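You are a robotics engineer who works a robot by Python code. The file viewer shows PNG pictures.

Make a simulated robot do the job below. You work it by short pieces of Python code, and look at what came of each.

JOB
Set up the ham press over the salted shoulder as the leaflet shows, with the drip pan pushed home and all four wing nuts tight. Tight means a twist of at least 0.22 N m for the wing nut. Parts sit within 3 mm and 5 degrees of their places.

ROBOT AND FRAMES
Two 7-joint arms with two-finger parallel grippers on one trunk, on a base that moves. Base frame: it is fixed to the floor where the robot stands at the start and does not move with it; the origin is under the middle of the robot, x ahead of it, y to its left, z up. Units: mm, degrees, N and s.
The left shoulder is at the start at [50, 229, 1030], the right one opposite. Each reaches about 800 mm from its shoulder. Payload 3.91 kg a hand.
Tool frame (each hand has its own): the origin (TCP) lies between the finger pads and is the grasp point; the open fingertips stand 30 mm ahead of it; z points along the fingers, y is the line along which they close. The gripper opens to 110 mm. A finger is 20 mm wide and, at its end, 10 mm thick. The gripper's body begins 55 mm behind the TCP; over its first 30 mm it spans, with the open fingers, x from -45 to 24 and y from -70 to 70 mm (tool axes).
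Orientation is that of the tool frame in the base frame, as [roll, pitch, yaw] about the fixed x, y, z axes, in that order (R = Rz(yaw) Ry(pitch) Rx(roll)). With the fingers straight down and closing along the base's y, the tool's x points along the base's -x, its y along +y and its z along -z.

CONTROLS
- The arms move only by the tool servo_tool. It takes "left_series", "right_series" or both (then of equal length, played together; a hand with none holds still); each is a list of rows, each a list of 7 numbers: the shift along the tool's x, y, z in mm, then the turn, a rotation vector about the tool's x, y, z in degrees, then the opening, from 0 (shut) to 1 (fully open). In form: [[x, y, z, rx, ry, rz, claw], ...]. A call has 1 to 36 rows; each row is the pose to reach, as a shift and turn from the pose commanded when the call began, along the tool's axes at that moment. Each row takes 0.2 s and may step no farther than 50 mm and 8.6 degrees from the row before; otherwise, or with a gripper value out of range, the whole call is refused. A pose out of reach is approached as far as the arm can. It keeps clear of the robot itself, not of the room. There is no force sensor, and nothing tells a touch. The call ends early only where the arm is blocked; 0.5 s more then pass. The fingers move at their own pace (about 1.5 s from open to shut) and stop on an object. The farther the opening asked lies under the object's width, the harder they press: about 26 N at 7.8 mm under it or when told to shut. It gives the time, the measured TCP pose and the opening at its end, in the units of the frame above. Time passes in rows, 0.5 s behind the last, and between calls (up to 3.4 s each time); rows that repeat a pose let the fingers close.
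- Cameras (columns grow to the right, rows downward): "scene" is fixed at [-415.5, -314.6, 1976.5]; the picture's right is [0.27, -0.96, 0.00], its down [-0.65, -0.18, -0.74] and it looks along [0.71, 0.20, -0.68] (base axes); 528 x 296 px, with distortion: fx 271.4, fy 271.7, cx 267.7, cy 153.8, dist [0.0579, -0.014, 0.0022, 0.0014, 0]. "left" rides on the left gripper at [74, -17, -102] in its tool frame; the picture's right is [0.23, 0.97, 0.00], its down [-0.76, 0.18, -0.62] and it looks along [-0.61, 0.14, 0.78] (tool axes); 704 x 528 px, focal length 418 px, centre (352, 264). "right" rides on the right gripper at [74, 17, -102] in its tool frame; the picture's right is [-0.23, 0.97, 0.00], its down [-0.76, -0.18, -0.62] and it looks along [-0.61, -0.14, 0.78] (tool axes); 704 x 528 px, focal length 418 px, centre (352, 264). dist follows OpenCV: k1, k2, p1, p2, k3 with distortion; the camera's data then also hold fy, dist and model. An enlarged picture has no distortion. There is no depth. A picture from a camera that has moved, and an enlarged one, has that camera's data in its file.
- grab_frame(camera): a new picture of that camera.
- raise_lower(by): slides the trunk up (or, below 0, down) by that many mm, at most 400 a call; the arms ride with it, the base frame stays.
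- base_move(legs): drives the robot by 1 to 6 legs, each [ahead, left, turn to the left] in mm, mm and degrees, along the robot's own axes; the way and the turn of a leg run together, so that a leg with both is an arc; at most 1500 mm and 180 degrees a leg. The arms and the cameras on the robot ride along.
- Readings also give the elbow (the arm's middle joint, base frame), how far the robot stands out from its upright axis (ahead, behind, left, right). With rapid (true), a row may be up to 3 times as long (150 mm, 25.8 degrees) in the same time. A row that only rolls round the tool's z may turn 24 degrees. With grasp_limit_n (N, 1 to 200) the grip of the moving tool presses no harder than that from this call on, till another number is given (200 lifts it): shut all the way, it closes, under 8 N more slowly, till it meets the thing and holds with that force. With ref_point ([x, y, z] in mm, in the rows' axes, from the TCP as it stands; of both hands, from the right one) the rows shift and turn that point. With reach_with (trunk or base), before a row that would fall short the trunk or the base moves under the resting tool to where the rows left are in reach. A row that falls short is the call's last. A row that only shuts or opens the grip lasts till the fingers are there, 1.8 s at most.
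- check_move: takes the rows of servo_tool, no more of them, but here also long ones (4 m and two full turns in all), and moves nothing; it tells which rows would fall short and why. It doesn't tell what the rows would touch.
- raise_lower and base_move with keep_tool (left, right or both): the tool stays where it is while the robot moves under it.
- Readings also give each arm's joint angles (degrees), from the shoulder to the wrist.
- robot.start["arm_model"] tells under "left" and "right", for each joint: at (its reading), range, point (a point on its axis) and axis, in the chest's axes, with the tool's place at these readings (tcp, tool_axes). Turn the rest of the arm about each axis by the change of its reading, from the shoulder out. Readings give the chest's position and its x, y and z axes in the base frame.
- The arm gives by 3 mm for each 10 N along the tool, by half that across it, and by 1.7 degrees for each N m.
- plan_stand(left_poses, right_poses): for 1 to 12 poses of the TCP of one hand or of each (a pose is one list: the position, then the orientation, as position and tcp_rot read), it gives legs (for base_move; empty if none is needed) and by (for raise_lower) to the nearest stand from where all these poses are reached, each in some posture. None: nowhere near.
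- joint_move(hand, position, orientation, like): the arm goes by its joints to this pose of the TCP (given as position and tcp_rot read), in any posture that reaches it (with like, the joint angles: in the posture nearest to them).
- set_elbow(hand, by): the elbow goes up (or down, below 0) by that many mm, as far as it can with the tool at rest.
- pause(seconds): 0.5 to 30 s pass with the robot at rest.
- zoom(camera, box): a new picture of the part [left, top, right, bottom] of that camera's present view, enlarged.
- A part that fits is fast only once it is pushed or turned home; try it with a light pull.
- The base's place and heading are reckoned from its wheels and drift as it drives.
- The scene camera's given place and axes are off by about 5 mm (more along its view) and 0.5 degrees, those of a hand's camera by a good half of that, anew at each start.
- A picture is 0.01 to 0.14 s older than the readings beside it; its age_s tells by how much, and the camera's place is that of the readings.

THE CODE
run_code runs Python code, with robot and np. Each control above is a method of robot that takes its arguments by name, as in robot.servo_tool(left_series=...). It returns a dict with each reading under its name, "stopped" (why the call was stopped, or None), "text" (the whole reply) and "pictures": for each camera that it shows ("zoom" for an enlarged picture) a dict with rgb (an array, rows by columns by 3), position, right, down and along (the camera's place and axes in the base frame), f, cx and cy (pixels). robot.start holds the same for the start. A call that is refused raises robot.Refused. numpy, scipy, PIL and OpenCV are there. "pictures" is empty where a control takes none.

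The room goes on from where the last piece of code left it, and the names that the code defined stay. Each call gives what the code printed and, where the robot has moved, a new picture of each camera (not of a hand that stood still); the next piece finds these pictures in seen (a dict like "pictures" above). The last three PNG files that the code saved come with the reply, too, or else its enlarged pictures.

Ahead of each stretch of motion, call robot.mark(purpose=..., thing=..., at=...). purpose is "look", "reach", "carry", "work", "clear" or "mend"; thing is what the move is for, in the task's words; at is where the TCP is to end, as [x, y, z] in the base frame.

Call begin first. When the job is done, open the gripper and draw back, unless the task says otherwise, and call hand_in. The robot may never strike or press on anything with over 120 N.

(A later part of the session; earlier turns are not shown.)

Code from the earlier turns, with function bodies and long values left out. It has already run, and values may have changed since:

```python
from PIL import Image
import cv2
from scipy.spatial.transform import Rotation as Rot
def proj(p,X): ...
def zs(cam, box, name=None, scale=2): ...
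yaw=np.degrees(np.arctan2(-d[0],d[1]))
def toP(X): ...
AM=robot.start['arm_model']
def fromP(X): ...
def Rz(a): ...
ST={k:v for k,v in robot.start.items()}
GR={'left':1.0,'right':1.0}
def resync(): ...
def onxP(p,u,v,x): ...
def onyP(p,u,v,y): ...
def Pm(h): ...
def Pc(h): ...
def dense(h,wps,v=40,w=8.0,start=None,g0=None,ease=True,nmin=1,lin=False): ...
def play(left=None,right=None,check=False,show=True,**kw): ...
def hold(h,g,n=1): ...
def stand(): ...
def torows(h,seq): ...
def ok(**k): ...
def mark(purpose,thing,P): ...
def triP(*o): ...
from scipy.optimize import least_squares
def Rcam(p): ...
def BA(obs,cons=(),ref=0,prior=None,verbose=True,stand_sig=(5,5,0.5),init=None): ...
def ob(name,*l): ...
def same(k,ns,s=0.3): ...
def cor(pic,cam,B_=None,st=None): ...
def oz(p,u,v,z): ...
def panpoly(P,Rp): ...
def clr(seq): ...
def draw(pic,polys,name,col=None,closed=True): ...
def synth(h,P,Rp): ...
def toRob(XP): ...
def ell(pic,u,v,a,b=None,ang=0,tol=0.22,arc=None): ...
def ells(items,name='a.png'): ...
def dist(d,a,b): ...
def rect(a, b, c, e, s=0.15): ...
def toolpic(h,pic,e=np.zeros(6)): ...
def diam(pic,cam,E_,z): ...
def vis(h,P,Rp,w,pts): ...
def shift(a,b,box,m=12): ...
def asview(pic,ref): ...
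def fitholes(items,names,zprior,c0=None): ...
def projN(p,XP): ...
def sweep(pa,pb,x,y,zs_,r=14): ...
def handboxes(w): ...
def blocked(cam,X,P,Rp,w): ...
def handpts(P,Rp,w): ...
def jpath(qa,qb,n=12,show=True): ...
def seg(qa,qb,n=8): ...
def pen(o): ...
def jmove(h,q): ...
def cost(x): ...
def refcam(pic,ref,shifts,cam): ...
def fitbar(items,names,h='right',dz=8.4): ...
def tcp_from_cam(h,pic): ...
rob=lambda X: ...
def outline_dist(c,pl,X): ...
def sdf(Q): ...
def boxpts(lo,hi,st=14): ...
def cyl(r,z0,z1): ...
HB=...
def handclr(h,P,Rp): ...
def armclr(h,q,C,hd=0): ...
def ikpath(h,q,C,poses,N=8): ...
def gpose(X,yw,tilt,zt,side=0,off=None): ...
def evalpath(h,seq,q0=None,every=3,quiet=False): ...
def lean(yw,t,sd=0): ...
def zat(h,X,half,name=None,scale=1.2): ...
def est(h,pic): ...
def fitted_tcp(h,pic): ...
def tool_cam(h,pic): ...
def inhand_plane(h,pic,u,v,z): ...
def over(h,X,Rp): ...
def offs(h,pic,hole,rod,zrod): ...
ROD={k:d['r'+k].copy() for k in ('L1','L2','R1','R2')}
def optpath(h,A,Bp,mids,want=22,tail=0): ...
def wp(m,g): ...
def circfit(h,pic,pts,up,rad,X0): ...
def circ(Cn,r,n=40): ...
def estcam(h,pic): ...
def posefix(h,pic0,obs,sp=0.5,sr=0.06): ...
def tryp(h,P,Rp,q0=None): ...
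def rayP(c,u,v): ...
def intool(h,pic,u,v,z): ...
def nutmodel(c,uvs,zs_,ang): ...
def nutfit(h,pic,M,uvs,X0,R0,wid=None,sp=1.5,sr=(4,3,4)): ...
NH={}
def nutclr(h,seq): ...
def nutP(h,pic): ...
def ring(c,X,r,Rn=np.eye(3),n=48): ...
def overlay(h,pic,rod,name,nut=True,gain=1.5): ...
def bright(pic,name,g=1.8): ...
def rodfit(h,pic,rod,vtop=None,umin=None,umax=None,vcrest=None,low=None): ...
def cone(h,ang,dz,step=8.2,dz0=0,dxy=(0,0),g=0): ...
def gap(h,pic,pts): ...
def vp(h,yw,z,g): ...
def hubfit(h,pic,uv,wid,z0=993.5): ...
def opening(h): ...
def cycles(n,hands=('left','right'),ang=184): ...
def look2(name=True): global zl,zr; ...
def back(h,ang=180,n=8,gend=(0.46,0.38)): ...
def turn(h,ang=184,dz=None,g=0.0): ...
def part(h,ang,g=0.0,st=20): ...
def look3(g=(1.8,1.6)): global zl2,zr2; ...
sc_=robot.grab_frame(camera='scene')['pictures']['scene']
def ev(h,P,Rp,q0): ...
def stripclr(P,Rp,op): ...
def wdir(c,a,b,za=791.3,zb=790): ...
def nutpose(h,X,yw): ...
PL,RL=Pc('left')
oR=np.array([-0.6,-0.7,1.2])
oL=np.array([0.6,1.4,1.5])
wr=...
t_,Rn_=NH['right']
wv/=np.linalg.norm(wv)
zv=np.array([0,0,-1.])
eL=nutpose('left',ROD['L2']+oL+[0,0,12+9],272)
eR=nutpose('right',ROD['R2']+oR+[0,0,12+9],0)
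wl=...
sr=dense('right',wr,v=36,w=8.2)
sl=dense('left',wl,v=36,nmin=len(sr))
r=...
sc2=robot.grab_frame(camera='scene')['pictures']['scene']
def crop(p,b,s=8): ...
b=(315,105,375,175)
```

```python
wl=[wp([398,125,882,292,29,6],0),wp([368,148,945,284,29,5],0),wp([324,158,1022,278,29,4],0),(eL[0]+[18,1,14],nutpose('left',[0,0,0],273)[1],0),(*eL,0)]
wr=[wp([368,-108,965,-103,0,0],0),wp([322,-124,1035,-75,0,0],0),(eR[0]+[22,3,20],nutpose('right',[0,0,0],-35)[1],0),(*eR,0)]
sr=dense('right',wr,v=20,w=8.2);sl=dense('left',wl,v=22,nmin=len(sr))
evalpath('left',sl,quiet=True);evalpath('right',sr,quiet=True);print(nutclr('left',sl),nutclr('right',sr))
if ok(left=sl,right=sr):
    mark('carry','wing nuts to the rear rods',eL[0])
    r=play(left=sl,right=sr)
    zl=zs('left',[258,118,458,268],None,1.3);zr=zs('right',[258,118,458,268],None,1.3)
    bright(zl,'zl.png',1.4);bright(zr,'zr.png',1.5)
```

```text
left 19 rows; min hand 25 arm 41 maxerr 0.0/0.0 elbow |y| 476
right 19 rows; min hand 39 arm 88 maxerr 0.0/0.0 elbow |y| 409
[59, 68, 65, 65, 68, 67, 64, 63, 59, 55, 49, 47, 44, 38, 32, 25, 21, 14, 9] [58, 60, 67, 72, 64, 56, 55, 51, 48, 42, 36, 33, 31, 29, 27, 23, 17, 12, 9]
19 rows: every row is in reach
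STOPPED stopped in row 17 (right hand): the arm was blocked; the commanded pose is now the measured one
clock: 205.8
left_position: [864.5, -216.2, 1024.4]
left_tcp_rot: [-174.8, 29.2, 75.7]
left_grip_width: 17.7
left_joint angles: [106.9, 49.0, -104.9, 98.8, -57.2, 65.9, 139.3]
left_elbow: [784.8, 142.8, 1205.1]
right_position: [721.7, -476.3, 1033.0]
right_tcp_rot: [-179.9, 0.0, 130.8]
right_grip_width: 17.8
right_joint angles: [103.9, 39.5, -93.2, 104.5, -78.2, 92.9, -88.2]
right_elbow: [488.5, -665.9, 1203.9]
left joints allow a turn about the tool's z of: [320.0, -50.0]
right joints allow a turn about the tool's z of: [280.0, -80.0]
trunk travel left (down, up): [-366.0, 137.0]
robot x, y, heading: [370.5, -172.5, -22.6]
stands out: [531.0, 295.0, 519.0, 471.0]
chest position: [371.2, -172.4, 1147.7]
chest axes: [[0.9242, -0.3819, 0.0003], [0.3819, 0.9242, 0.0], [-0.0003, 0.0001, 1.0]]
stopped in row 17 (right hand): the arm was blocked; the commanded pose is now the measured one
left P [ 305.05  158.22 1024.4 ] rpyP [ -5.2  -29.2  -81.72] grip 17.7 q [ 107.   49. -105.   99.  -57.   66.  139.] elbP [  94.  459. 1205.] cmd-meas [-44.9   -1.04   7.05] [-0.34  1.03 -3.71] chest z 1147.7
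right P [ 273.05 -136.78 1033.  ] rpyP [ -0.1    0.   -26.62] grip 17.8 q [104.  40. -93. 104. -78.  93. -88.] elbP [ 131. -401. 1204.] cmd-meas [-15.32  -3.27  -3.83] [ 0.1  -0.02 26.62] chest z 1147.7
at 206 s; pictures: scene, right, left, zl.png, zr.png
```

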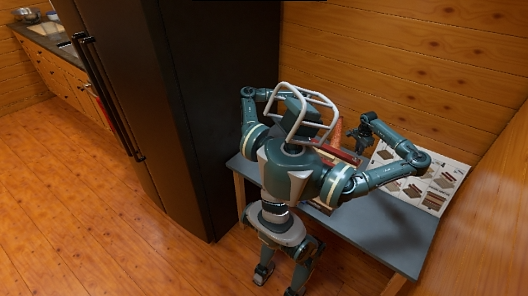

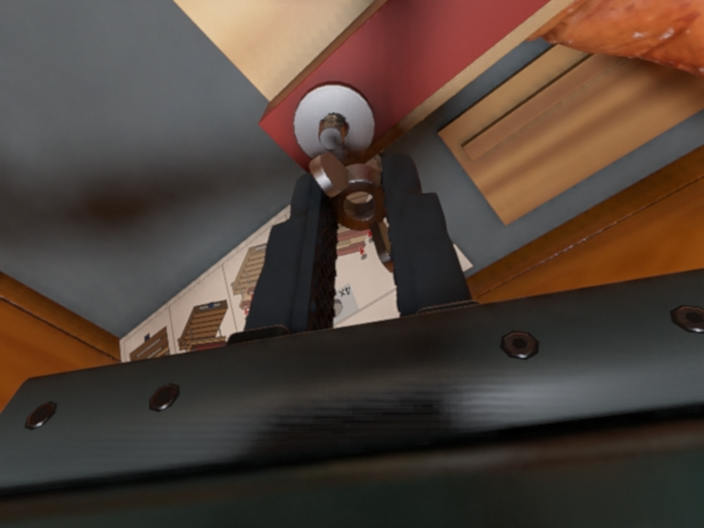

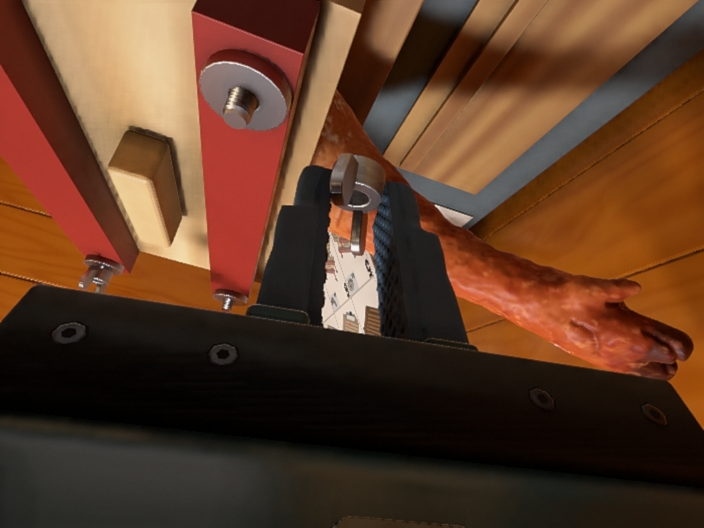

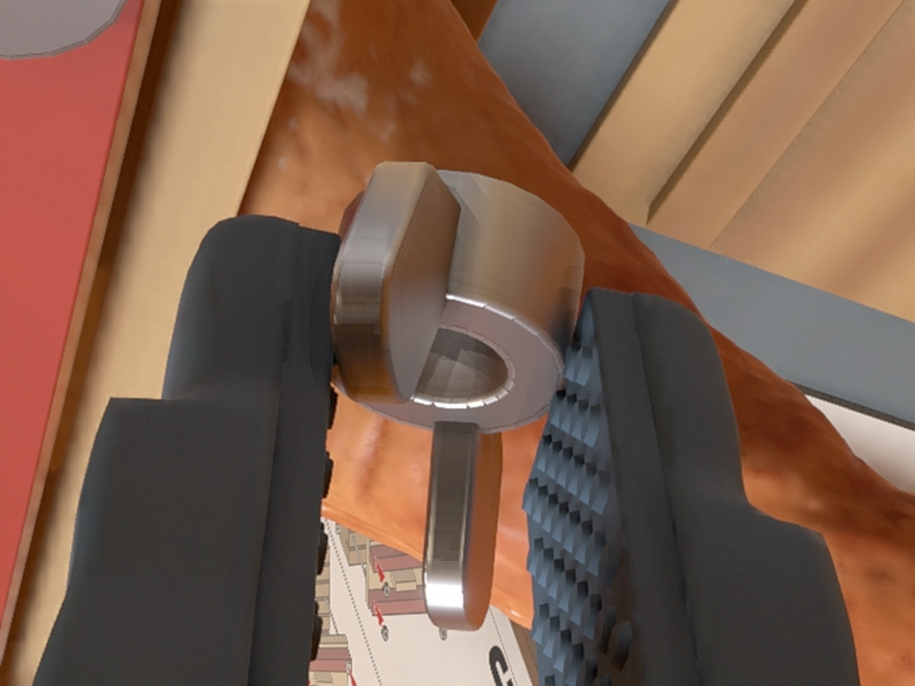

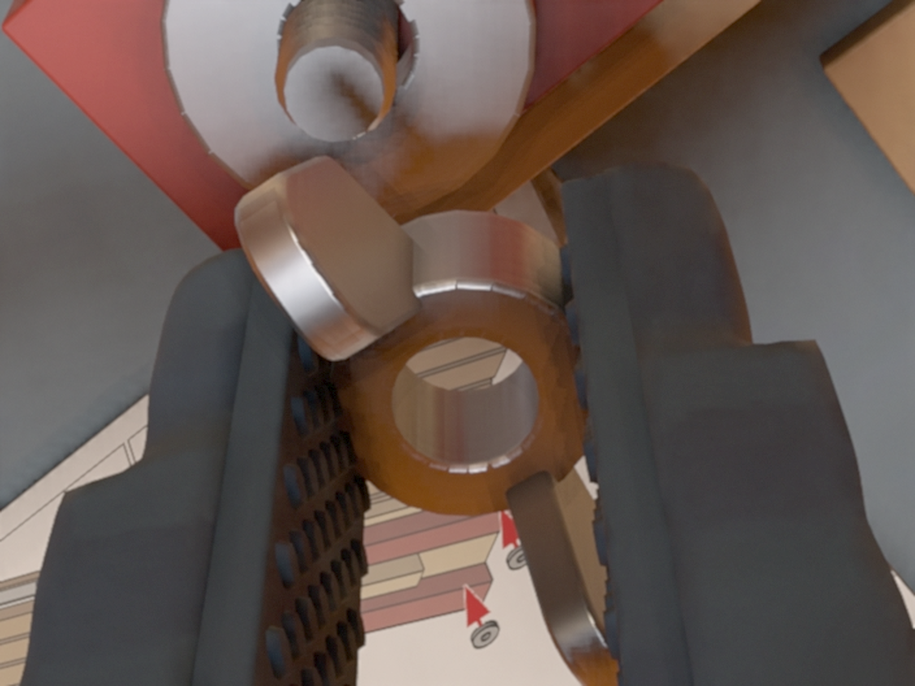

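```python
resync();GR['left']=0.0;GR['right']=0.0
z1=zs('scene',[215,170,375,296],None,1.6);bright(z1,'z1.png',1.7)
z2=zs('scene',[215,60,345,170],None,1.6);bright(z2,'z2.png',1.7)
sc3=robot.grab_frame(camera='scene')['pictures']['scene']
print('table',shift(sc_,sc3,(400,255,440,285),m=4),shift(sc_,sc3,(222,150,240,175),m=4),'press',shift(sc_,sc3,(318,200,340,216),m=4),'leaflet',shift(sc_,sc3,(440,175,470,200),m=4))
print([toP(s[0]).round(0).tolist() for s in sr[12:]]);print([toP(s[0]).round(0).tolist() for s in sl[12:]])
print(robot.start['text'][-1200:])
```

```text
table (array([ 0.27, -0.14]), 0.775039792060852) (array([ 0.  , -0.01]), 0.975004255771637) press (array([-0.01,  0.02]), 0.9959743022918701) leaflet (array([0.  , 0.01]), 0.9954632520675659)
[[285.0, -136.0, 1049.0], [278.0, -137.0, 1049.0], [272.0, -138.0, 1047.0], [267.0, -139.0, 1043.0], [262.0, -140.0, 1037.0], [259.0, -140.0, 1032.0], [258.0, -140.0, 1029.0]]
[[328.0, 158.0, 1018.0], [316.0, 158.0, 1028.0], [302.0, 158.0, 1037.0], [288.0, 158.0, 1044.0], [272.0, 158.0, 1043.0], [264.0, 157.0, 1036.0], [260.0, 157.0, 1031.0]]
clock: 0.0
left_position: [351.5, -31.9, 1194.8]
left_tcp_rot: [180.0, 0.0, -180.0]
left_grip_width: 110.1
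left_joint angles: [133.2, 2.5, -79.5, 66.1, -51.8, 115.2, -103.4]
left_elbow: [270.7, 224.4, 1244.7]
right_position: [342.1, -331.6, 1175.4]
right_tcp_rot: [-180.0, 0.0, -180.0]
right_grip_width: 110.1
right_joint angles: [-7.1, 132.5, 39.0, 91.0, -43.6, 110.7, -152.1]
right_elbow: [93.7, -449.0, 1245.8]
trunk travel left (down, up): [-250.0, 253.0]
robot x, y, heading: [-3.1, 4.9, 0.3]
stands out: [396.0, 295.0, 295.0, 522.0]
chest position: [-0.3, -0.9, 1029.9]
chest axes: [[1.0, 0.0, 0.0], [0.0, 1.0, 0.0], [0.0, 0.0, 1.0]]
at 206 s; pictures: z1.png, z2.png
```

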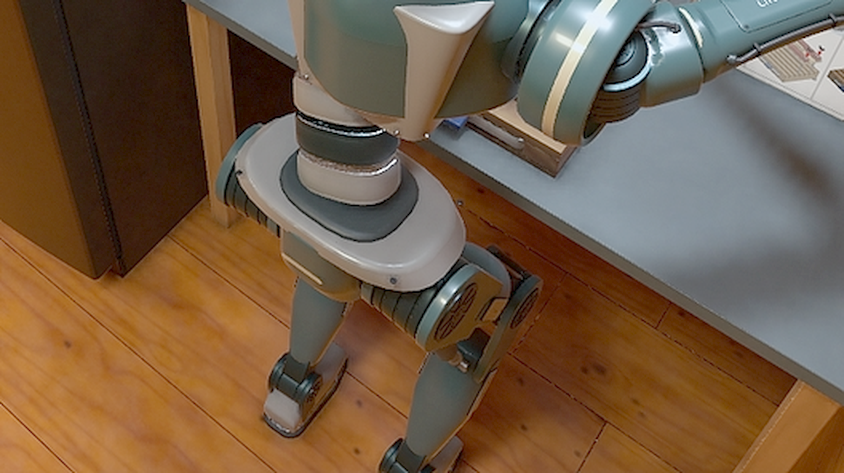

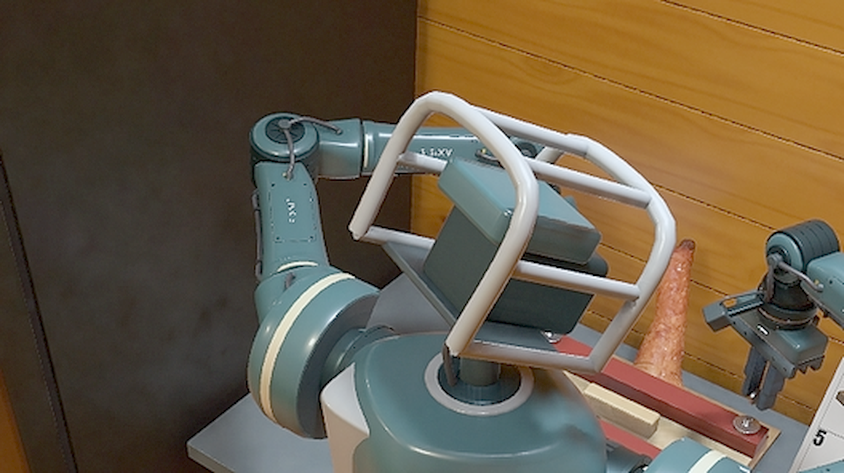

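```python
c1=cor(z1,'scene')
print('table edge',[oz(c1,u,v,761).round(0).tolist() for u,v in ((440,146),(600,240),(830,385))])
print('edge bottom',onxP(c1,600,254,oz(c1,600,240,761)[0]))
for nm,u,v,ys in (('hip plate right end',440,255,(-120,-150,-180)),('hip plate front',430,172,(-30,-60,-90)),('hip axis',455,305,(-150,-180,-210)),('knee',525,300,(-130,-160,-190)),('knee top',500,250,(-100,-130,-160)),('waist',350,195,(10,))):
    print(nm,[onyP(c1,u,v,y).round(0).tolist() for y in ys])
print(stand())
```

```text
table edge [[-47.0, -10.0, 761.0], [-41.0, -257.0, 761.0], [-46.0, -557.0, 761.0]]
edge bottom [ -41.17 -262.36  732.43]
hip plate right end [[-221.0, -120.0, 819.0], [-282.0, -150.0, 933.0], [-343.0, -180.0, 1047.0]]
hip plate front [[-105.0, -30.0, 781.0], [-161.0, -60.0, 872.0], [-217.0, -90.0, 963.0]]
hip axis [[-218.0, -150.0, 725.0], [-286.0, -180.0, 862.0], [-355.0, -210.0, 1000.0]]
knee [[131.0, -130.0, 201.0], [32.0, -160.0, 383.0], [-68.0, -190.0, 564.0]]
knee top [[32.0, -100.0, 474.0], [-49.0, -130.0, 613.0], [-130.0, -160.0, 753.0]]
waist [[-234.0, 10.0, 841.0]]
((np.float64(-167.2639969722707), np.float64(9.266597420153676), np.float64(0.12581411290361544)), np.float64(1147.7))
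at 206 s; pictures: none, as the robot has not moved
```

```python
g_=robot.grab_frame(camera='right');print(g_['text'][:900])
gl_=robot.grab_frame(camera='left')
print(tcp_from_cam('right',g_['pictures']['right'])[0],tcp_from_cam('left',gl_['pictures']['left'])[0],Pm('right')[0],Pm('left')[0])
r0=robot.check_move(right_series=[[0,0,0,0,0,0,0]]);print(r0['text'][:600])
```

```text
taken
[ 273.6  -138.57 1033.71] [ 303.69  156.22 1022.77] [ 273.05 -136.78 1033.  ] [ 305.05  158.22 1024.4 ]
every row is in reach
at 206 s; pictures: scene
```

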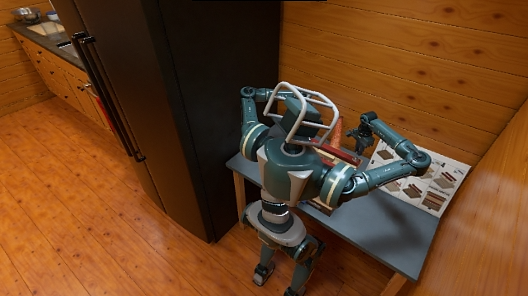

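```python
eL=nutpose('left',ROD['L2']+[0,0,12+22],272);eR=nutpose('right',ROD['R2']+[0,0,12+22],0)
sl=dense('left',[(np.array([290,157.5,1040.]),nutpose('left',[0,0,0],274)[1],0),(*eL,0)],v=14,nmin=5);sr=dense('right',[(*eR,0)],v=14,w=7,nmin=len(sl))
print(nutclr('left',sl),nutclr('right',sr))
if ok(left=sl,right=sr):
    mark('carry','wing nuts to the rear rods',eL[0])
    r=play(left=sl,right=sr)
    zl=zs('left',[258,90,458,240],None,1.3);zr=zs('right',[258,100,458,250],None,1.3)
    bright(zl,'zl.png',1.4);bright(zr,'zr.png',1.3)
```

```text
[29, 24, 20, 21, 21] [14, 16, 18, 20, 21]
5 rows: every row is in reach
left P [ 259.42  156.47 1042.1 ] rpyP [ -6.4  -29.5  -85.02] grip 17.7 q [ 110.   53. -103.  107.  -56.   68.  141.] elbP [  73.  477. 1205.] cmd-meas [ 0.12 -0.69  0.85] [0.08 0.02 0.18] chest z 1147.4
right P [ 257.65 -139.06 1041.7 ] rpyP [-0.   -0.2  -0.02] grip 17.8 q [ 103.   41.  -90.  108.  -78.   95. -113.] elbP [ 125. -408. 1200.] cmd-meas [ 0.69 -0.28 -0.73] [0.   0.2  0.02] chest z 1147.4
at 207 s; pictures: scene, right, left, zl.png, zr.png
```

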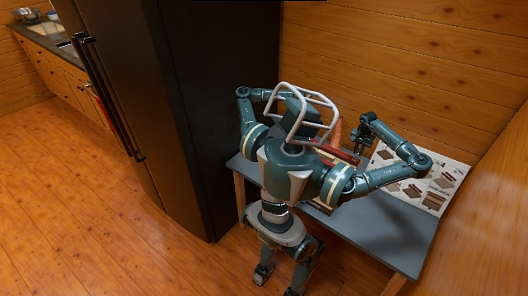

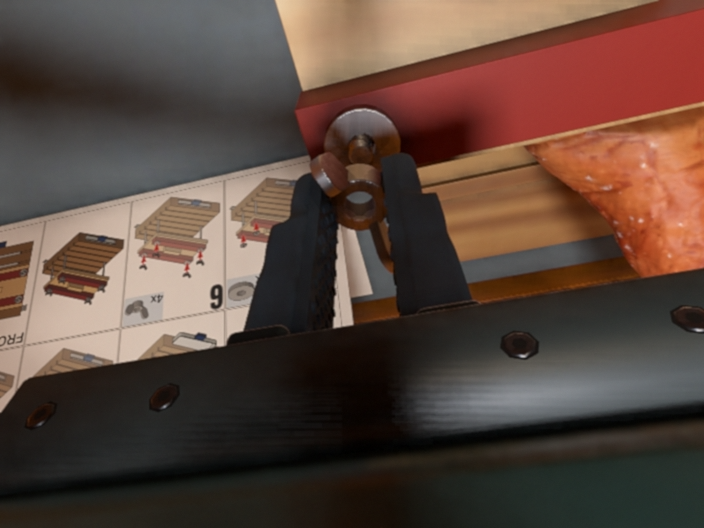

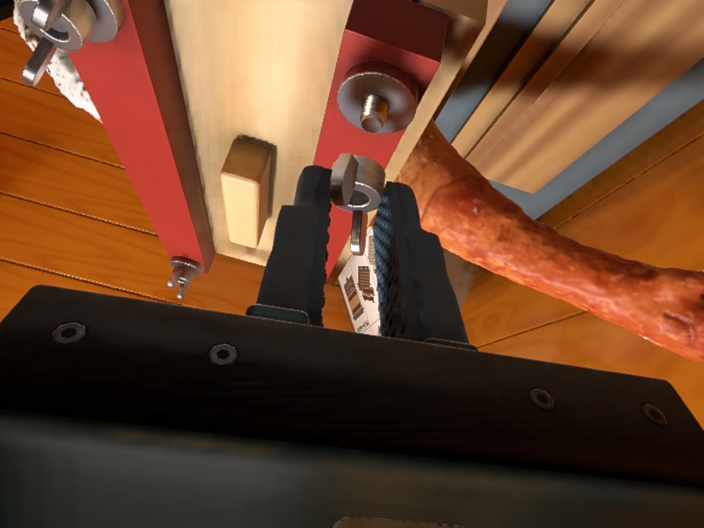

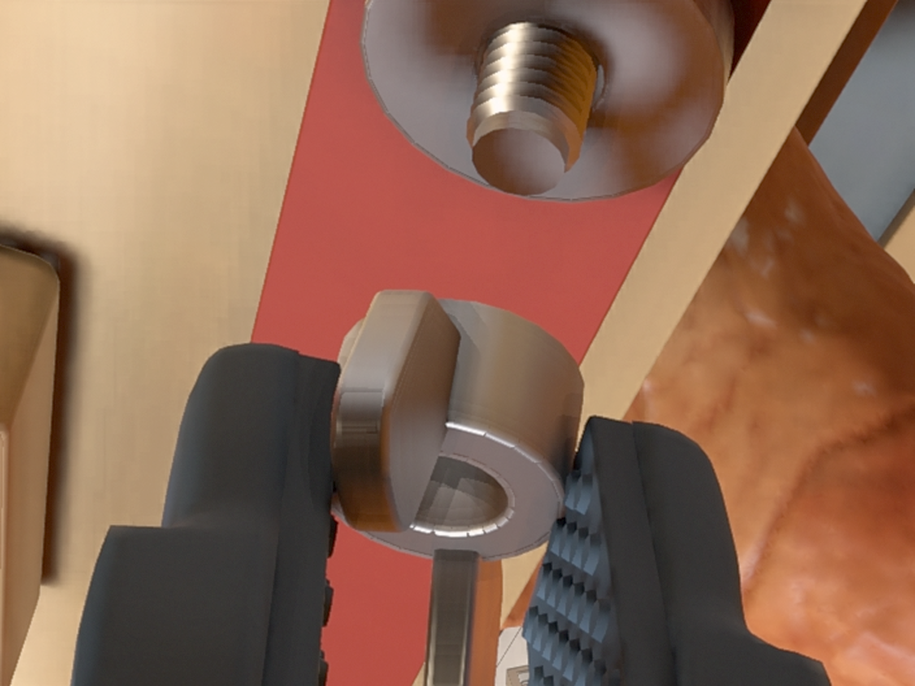

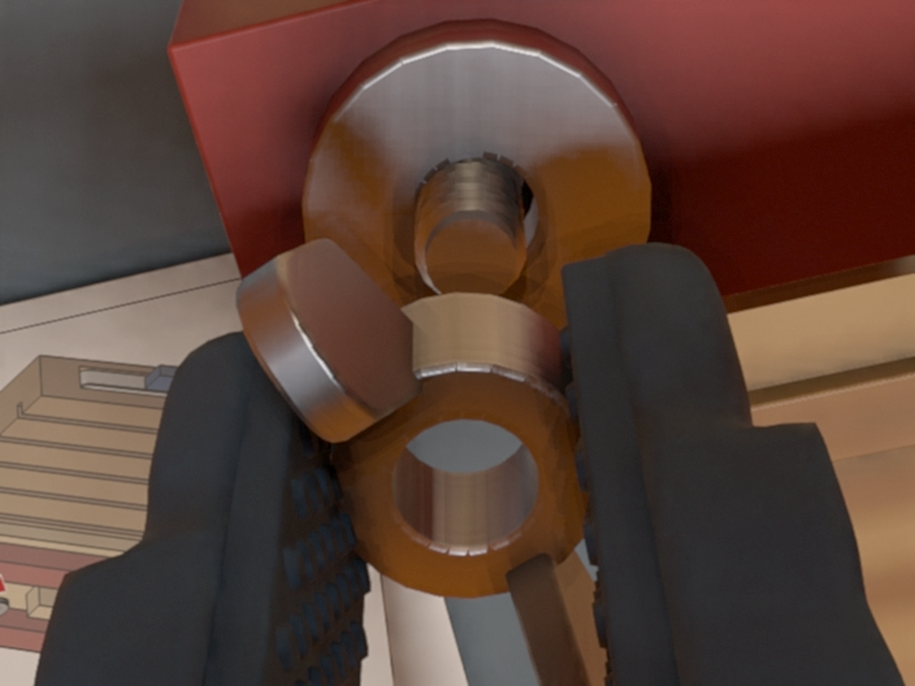

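```python
for h,pic,uv,k in (('left',zl,(519,162),'L2'),('right',zr,(470,259),'R2')):
    X=oz(cor(pic,h),*uv,984.8);Xn,Rn=nutP(h,pic);nb=Xn-12*Rn[:,2]
    print(h,'rod',X,'nut bottom',nb,'need',X-nb,'axis',Rn[:,2].round(3).tolist(),'TCP',tcp_from_cam(h,pic)[0],Pm(h)[0])
    ROD[k+'c']=X
zl2=zs('left',[290,55,430,225],None,1.7);zr2=zs('right',[290,100,430,240],None,1.7)
overlay('left',zl2,ROD['L2c'],'zl.png',gain=1.2);overlay('right',zr2,ROD['R2c'],'zr.png',gain=1.2)
```

```text
left rod [256.18 145.43 984.8 ] nut bottom [ 256.39  144.91 1005.58] need [ -0.21   0.52 -20.78] axis [-0.001, 0.0, 1.0] TCP [ 258.54  156.28 1041.73] [ 259.42  156.47 1042.1 ]
right rod [ 259.08 -138.98  984.8 ] nut bottom [ 260.48 -140.29 1007.46] need [ -1.4    1.31 -22.66] axis [-0.002, -0.0, 1.0] TCP [ 259.15 -140.45 1041.63] [ 257.65 -139.06 1041.7 ]
left nut bottom [ 256.39  144.91 1005.58] axis [-0.001, 0.0, 1.0] rod [256.18 145.43 984.8 ]
right nut bottom [ 260.48 -140.29 1007.46] axis [-0.002, -0.0, 1.0] rod [ 259.08 -138.98  984.8 ]
at 207 s; pictures: zl.png, zr.png
```

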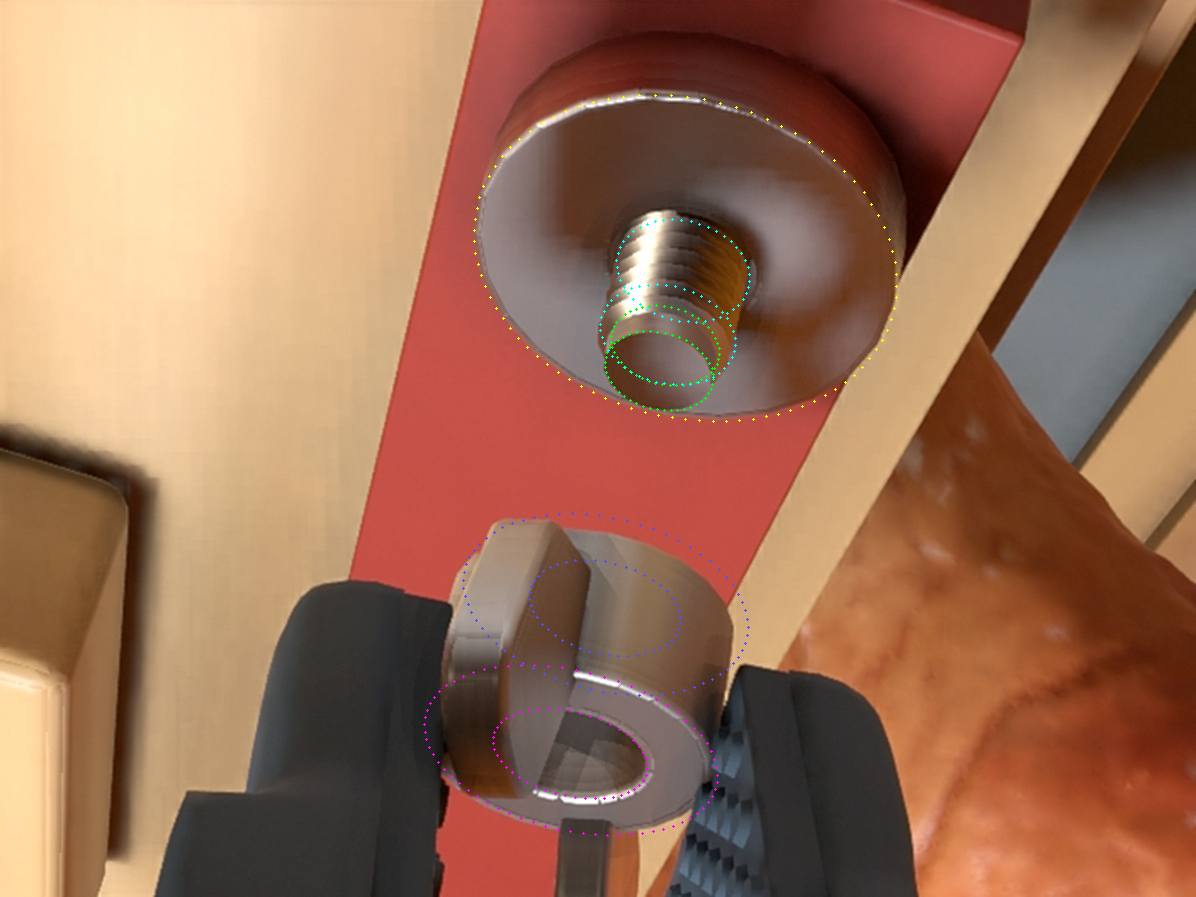

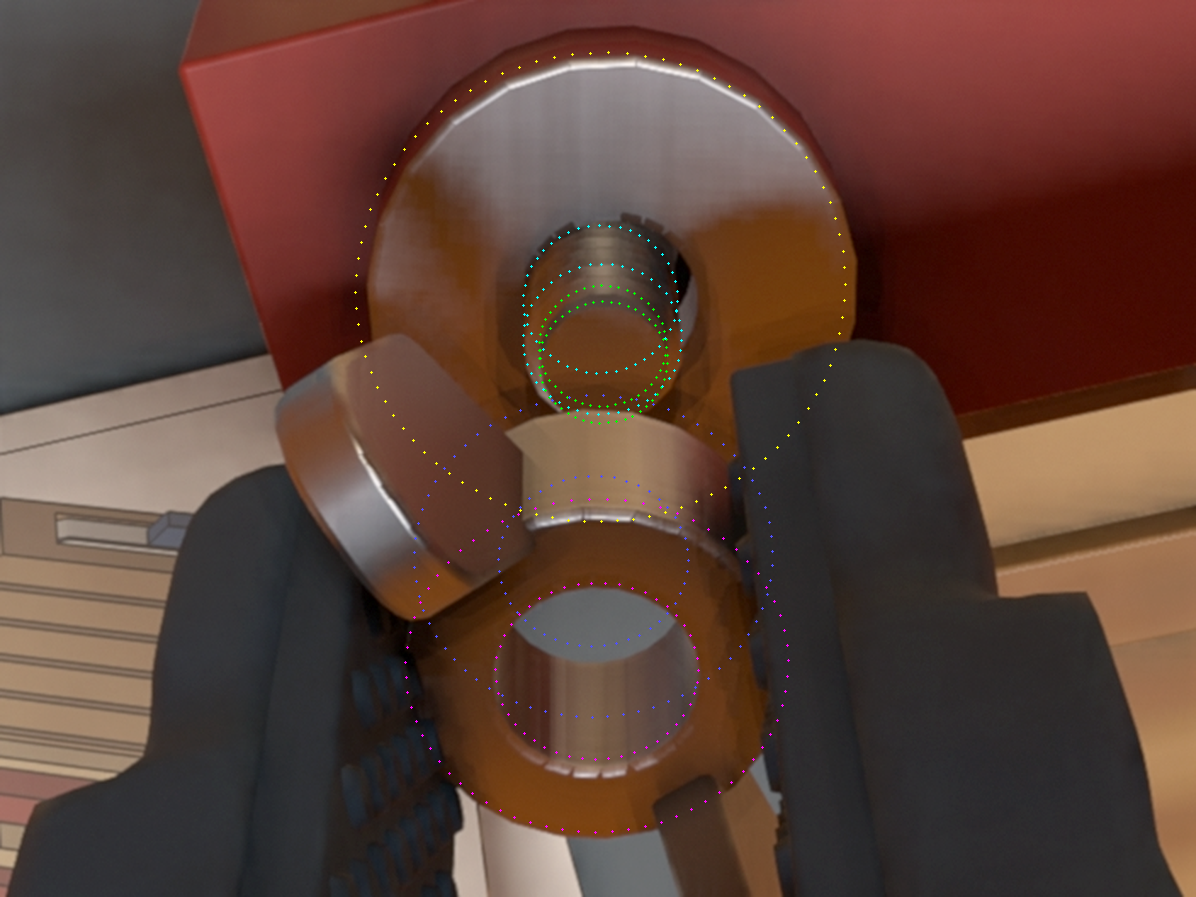

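```python
zl3=zs('left',[306,146,406,221],None,1.5);zr3=zs('right',[308,156,408,231],None,1.5)
bright(zl3,'zl.png',1.3);bright(zr3,'zr.png',1.6)
```

```text
at 207 s; pictures: zl.png, zr.png
```

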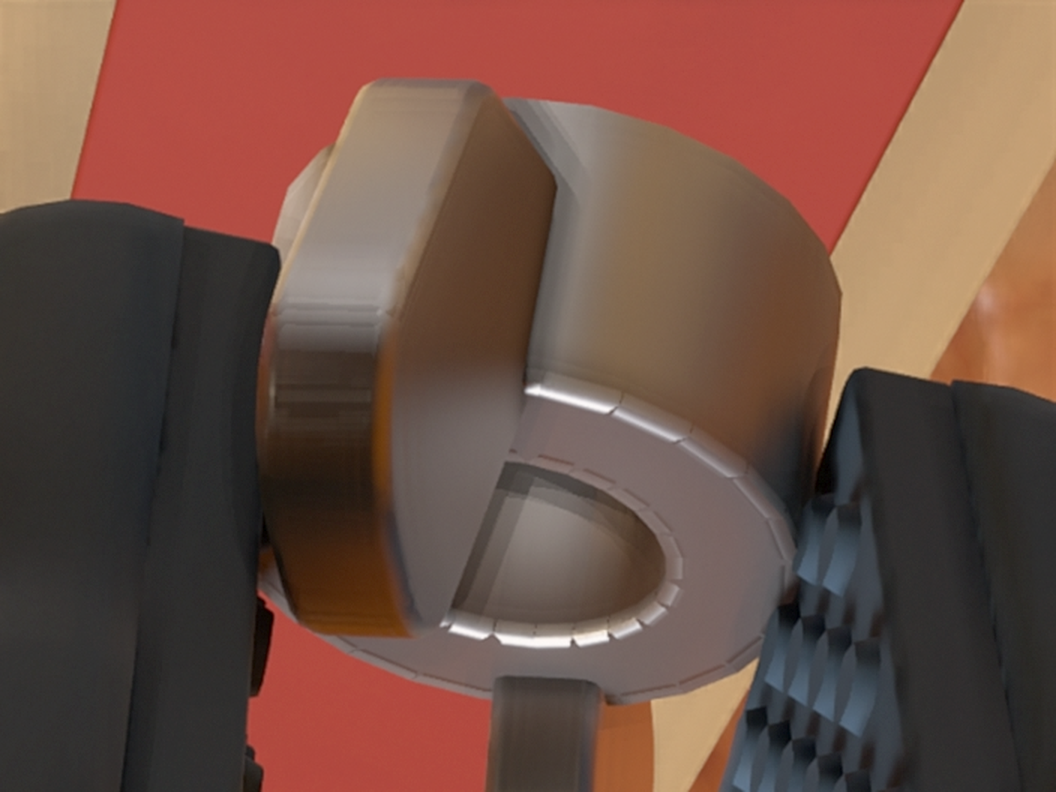

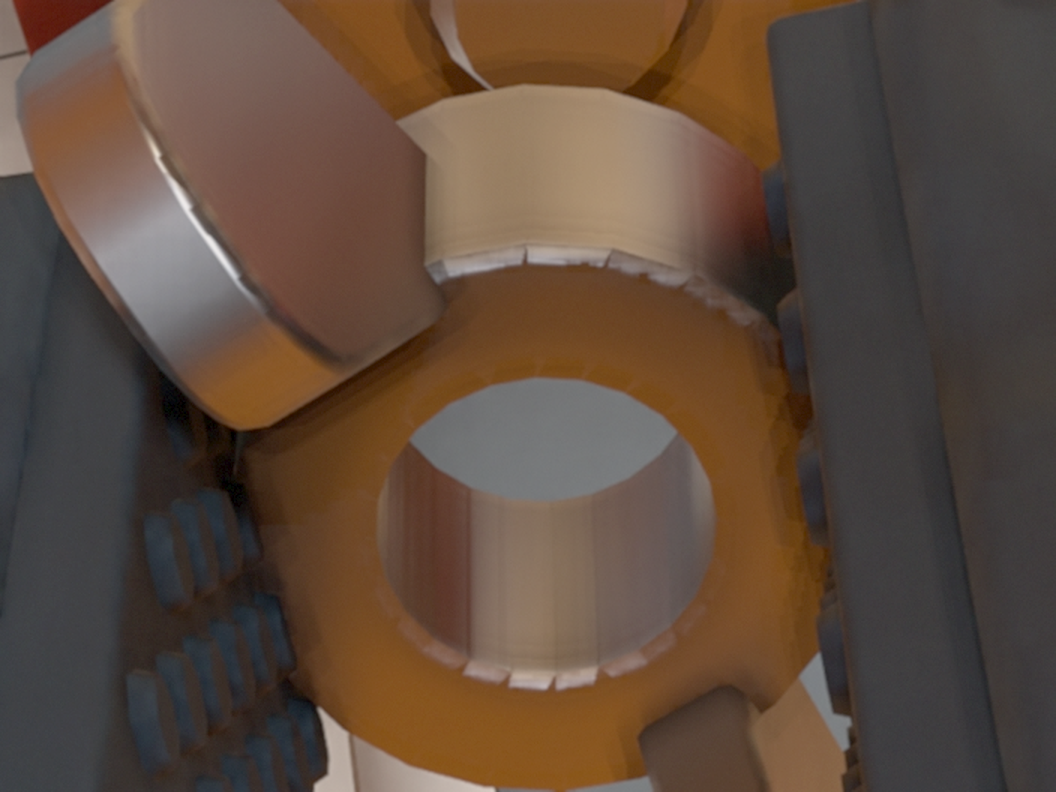

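```python
def ringfit(h,pic,rings,sp=1.5,sr=4.0,H=None):
    c=cor(pic,h);X0,R0_=nutP(h,pic);a=np.linspace(0,2*np.pi,361)
    def rs(e):
        R_=Rot.from_rotvec(np.radians([e[3],e[4],0])).as_matrix()@R0_;X=X0+e[:3];o=[]
        for (r_,z_),pts in rings:
            if z_<-5: z_=z_+e[5]
            if r_<7: r_=r_+e[6]
            U=np.array([proj(c,fromP(X+R_@[r_*np.cos(t),r_*np.sin(t),z_])) for t in a[::3]])
            for p in pts:
                p=np.array(p,float);k=np.linalg.norm(U[:-1]-p,axis=1).argmin();tg=U[(k+1)%120]-U[(k-1)%120];nn=np.array([tg[1],-tg[0]])/np.linalg.norm(tg);o.append((p-U[k])@nn/2.0)
        return np.r_[o,e[:3]/sp,e[3:5]/sr,e[5]/0.15,e[6]/0.15]
    s=least_squares(rs,np.zeros(7),diff_step=None,x_scale=0.5);e=s.x;R_=Rot.from_rotvec(np.radians([e[3],e[4],0])).as_matrix()@R0_;X=X0+e[:3];P,Rp=tcp_from_cam(h,pic)
    print(h,'d',e.round(2),'rms %.2f'%np.sqrt((s.fun[:-7]**2).mean()),'in tool',Rp.T@(X-P),'axis',(Rp.T@R_[:,2]).round(3).tolist())
    return Rp.T@(X-P),Rp.T@R_
fL=ringfit('left',zl3,[((9.98,-0.5),[(535,372),(622,392),(692,426),(749,468),(784,514),(798,556)]),
 ((9.5,0),[(527,390),(608,413),(674,443),(728,480),(764,522),(783,566),(620,697),(690,682),(420,677),(355,651)]),
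 ((9.95,-11.5),[(515,97),(590,105),(675,132),(748,168),(802,215),(831,258),(842,298),(325,150),(288,187)]),
 ((5.3,-0.5),[(665,568),(655,595),(634,613),(604,622),(570,625),(500,620)]),
 ((5.8,0),[(684,570),(668,612),(640,632),(608,643),(572,647),(500,641)])])
fR=ringfit('right',zr3,[((9.98,-0.5),[(441,260),(526,246),(612,249),(694,273),(762,314),(560,790),(480,780),(410,760),(350,730),(640,778)]),
 ((9.5,0),[(447,279),(526,265),(607,268),(682,290)]),
 ((9.95,-11.5),[(445,98),(525,84),(605,88),(680,111),(745,151)]),
 ((5.3,-0.5),[(540,377),(580,379),(630,395),(672,424),(490,384),(445,408),(412,438),(378,520),(716,520),(512,670),(556,673),(597,667),(470,658),(640,652)]),
 ((5.3,-11.5),[(470,487),(510,499),(550,502),(594,494),(640,472),(436,468)])],sr=1.5)
print(NH['left'][0],NH['right'][0])
```

```text
left d [ 0.02 -1.74 -0.93 -0.94  2.02  0.34  0.22] rms 0.87 in tool [ 1.1  -0.12 28.36] axis [-0.479, -0.062, -0.875]
right d [0.08 0.02 1.12 0.38 0.11 0.06 0.12] rms 0.82 in tool [-1.35  0.17 21.05] axis [-0.002, -0.007, -1.0]
[ 2.16 -0.18 26.7 ] [-1.27  0.15 22.17]
at 207 s; pictures: none, as the robot has not moved
```

```python
NH['left']=fL;NH['right']=(fR[0],NH['right'][1])
T={}
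for h,pic,k,yw in (('left',zl,'L2c',272),('right',zr,'R2c',0)):
    off=Pc(h)[0]-(0.7*tcp_from_cam(h,pic)[0]+0.3*Pm(h)[0])
    rod=ROD[k]+0.3*(Pm(h)[0]-tcp_from_cam(h,pic)[0])*[1,1,0]
    P,Rp=nutpose(h,rod+[0,0,12+6],yw);T[h]=(P+off,Rp);print(h,T[h][0]-Pc(h)[0])
sl=dense('left',[(*T['left'],0)],v=7,nmin=4);sr=dense('right',[(*T['right'],0)],v=7,nmin=4)
mark('carry','wing nuts onto the rear rods',T['left'][0])
r=play(left=sl,right=sr)
zl2=zs('left',[300,100,420,220],None,1.5);zr2=zs('right',[300,120,420,240],None,1.5)
overlay('left',zl2,ROD['L2c'],'zl.png',gain=1.2);overlay('right',zr2,ROD['R2c'],'zr.png',gain=1.4)
```

```text
left [ -1.11   1.85 -13.69]
right [ -1.42   1.3  -17.8 ]
left P [ 257.57  157.54 1028.1 ] rpyP [ -4.   -28.7  -86.02] grip 17.7 q [ 109.   54. -104.  110.  -59.   66.  142.] elbP [  71.  479. 1204.] cmd-meas [0.86 0.1  1.16] [ 0.05  0.03 -0.06] chest z 1147.4
right P [ 257.33 -137.79 1023.5 ] rpyP [-0.   -0.2  -0.02] grip 17.8 q [ 101.   41.  -91.  109.  -80.   93. -112.] elbP [ 128. -407. 1193.] cmd-meas [-0.42 -0.26 -0.33] [0.   0.2  0.02] chest z 1147.4
left nut bottom [256.77 143.06 991.18] axis [-0.002, -0.001, 1.0] rod [256.18 145.43 984.8 ]
right nut bottom [ 259.19 -139.06  991.07] axis [-0.002, -0.001, 1.0] rod [ 259.08 -138.98  984.8 ]
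at 209 s; pictures: scene, right, left, zl.png, zr.png
```

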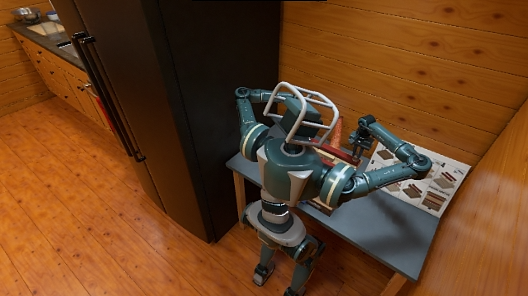

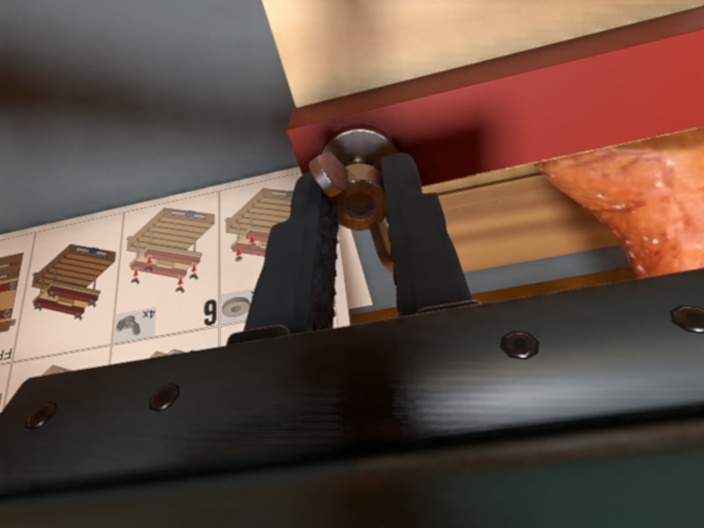

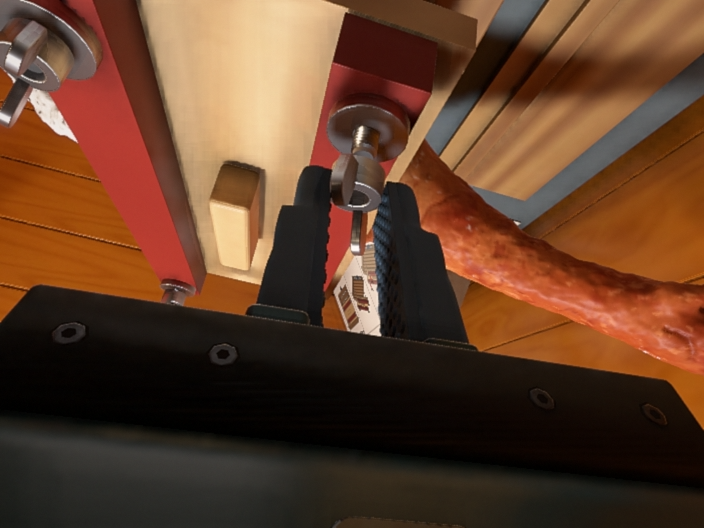

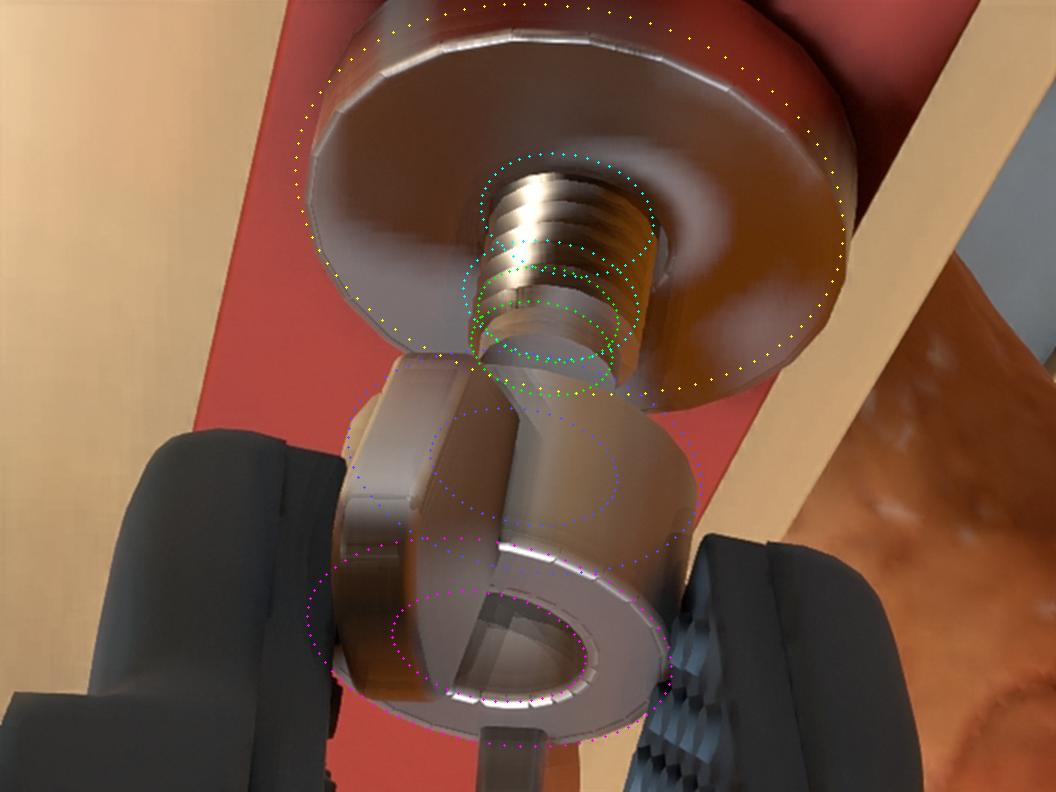

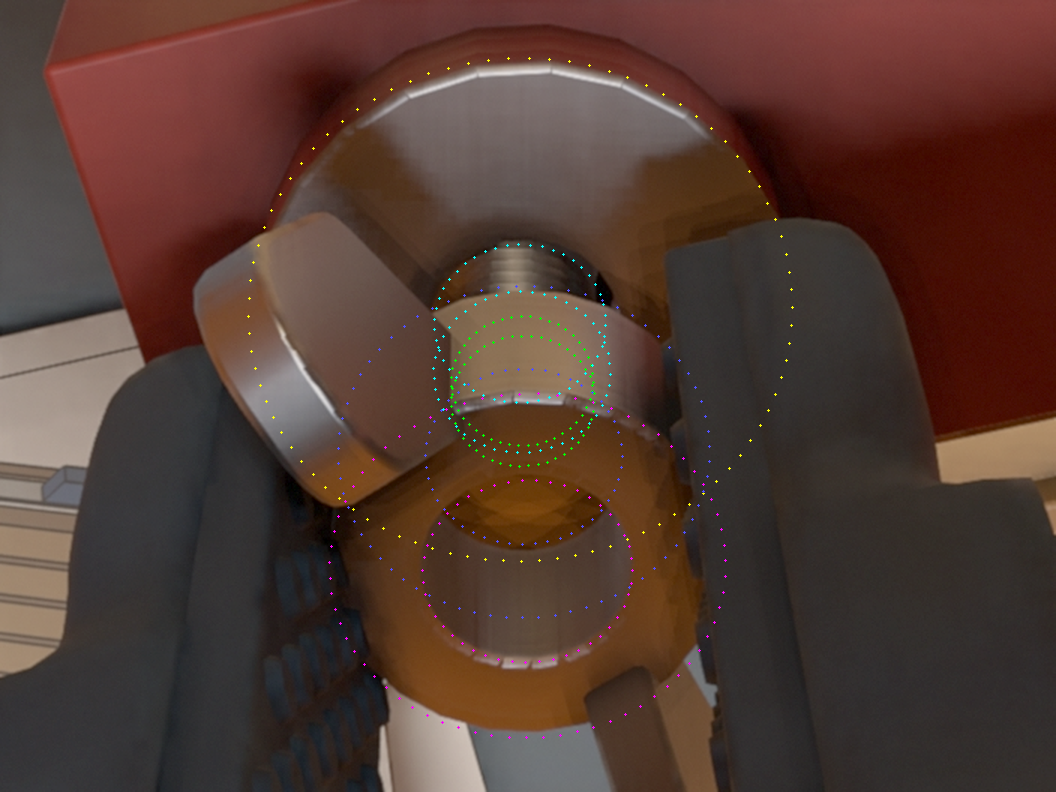

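```python
def washfit(h,pic,pts,X0,r_=15.75,sz=0.7):
    c=cor(pic,h)
    def rs(e):
        U=ring(c,X0+e,r_,n=121);o=[]
        for p in pts:
            p=np.array(p,float);k=np.linalg.norm(U[:-1]-p,axis=1).argmin();tg=U[(k+1)%120]-U[(k-1)%120];nn=np.array([tg[1],-tg[0]])/np.linalg.norm(tg);o.append((p-U[k])@nn/2.0)
        return np.r_[o,e[2]/sz]
    s=least_squares(rs,np.zeros(3),x_scale=0.5);return X0+s.x,s.fun.round(1)
print(tcp_from_cam('left',zl2)[0],Pm('left')[0],Pc('left')[0])
Xn,Rn=nutP('left',zl2);nb=Xn-12*Rn[:,2]
for sz in (0.3,1,5):
    Xw,f=washfit('left',zl2,[(381,68),(441,40),(512,29),(587,32),(661,52),(731,84),(787,127),(846,272),(826,322),(790,367),(735,398),(665,412),(307,205),(316,152),(340,108),(324,258),(360,310),(415,355)],ROD['L2c']+[0,0,-9.9],sz=sz)
    print(sz,Xw,f,'rel nut bottom',Xw-nb)
nl=rodfit('left',zl2,ROD['L2c'],vtop=334,umin=467,umax=642)
```

```text
[ 257.96  155.72 1028.55] [ 257.57  157.54 1028.1 ] [ 258.43  157.63 1029.26]
0.3 [257.08 144.33 975.61] [-1.5 -2.2 -1.4 -1.1  0.5  0.7  1.   0.3  0.3 -2.2 -2.8 -1.2 -0.5  0.8
  0.3  0.3  0.1  0.   2.4] rel nut bottom [  0.31   1.27 -15.56]
1 [257.03 144.74 976.  ] [-1.3 -2.  -1.2 -0.9  0.7  0.9  1.3  0.8  0.9 -1.7 -2.3 -0.7 -0.1  1.2
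  0.6  0.8  0.5  0.4  1.1] rel nut bottom [  0.26   1.68 -15.18]
5 [257.02 144.8  976.06] [-1.3 -2.  -1.2 -0.9  0.7  1.   1.3  0.9  1.  -1.6 -2.2 -0.6 -0.   1.2
  0.7  0.9  0.6  0.5  0.2] rel nut bottom [  0.25   1.74 -15.12]
left rod [257.13 143.   984.8 ] res [-0.  1. -1.] nut bottom [256.77 143.06 991.18] need [ 0.36 -0.06 -6.38]
at 209 s; pictures: none, as the robot has not moved
```

```python
PL,RL=Pc('left');PR,RR=Pc('right')
tl=PL+[0.3,0.2,-8.6];tr=PR+[0,0,-8.8]
sl=dense('left',[(tl,RL,0)],v=3.5,nmin=4);sr=dense('right',[(tr,RR,0)],v=3.5,nmin=4)
zl_a=zs('left',[300,100,420,220],None,1.5);zr_a=zs('right',[300,120,420,240],None,1.5)
mark('carry','wing nuts onto the rear rods',tl)
r=play(left=sl,right=sr)
zl2=zs('left',[300,100,420,220],None,1.5);zr2=zs('right',[300,120,420,240],None,1.5)
print('nut in hand moved',shift(zl_a,zl2,(480,560,660,720),m=20),shift(zr_a,zr2,(200,230,440,500),m=20))
overlay('left',zl2,ROD['L2c'],'zl.png',gain=1.2);overlay('right',zr2,ROD['R2c'],'zr.png',gain=1.4)
```

```text
left P [ 259.39  157.32 1020.8 ] rpyP [ -3.9  -28.7  -86.22] grip 17.9 q [ 108.   54. -105.  110.  -60.   65.  141.] elbP [  72.  480. 1202.] cmd-meas [-0.66  0.52 -0.14] [0.05 0.12 0.1 ] chest z 1147.4
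right P [ 258.28 -139.02 1015.4 ] rpyP [-0.1  -0.2   0.08] grip 17.8 q [ 100.   41.  -92.  109.  -81.   92. -112.] elbP [ 127. -408. 1191.] cmd-meas [-1.36  0.98 -1.03] [ 0.1   0.2  -0.08] chest z 1147.4
nut in hand moved (array([ 0.18, -3.86]), 0.9447799324989319) (array([0.71, 2.33]), 0.9875251054763794)
left nut bottom [257.96 144.67 981.9 ] axis [-0.003, 0.0, 1.0] rod [256.18 145.43 984.8 ]
right nut bottom [ 258.66 -138.49  983.49] axis [-0.002, 0.0, 1.0] rod [ 259.08 -138.98  984.8 ]
at 210 s; pictures: scene, right, left, zl.png, zr.png
```

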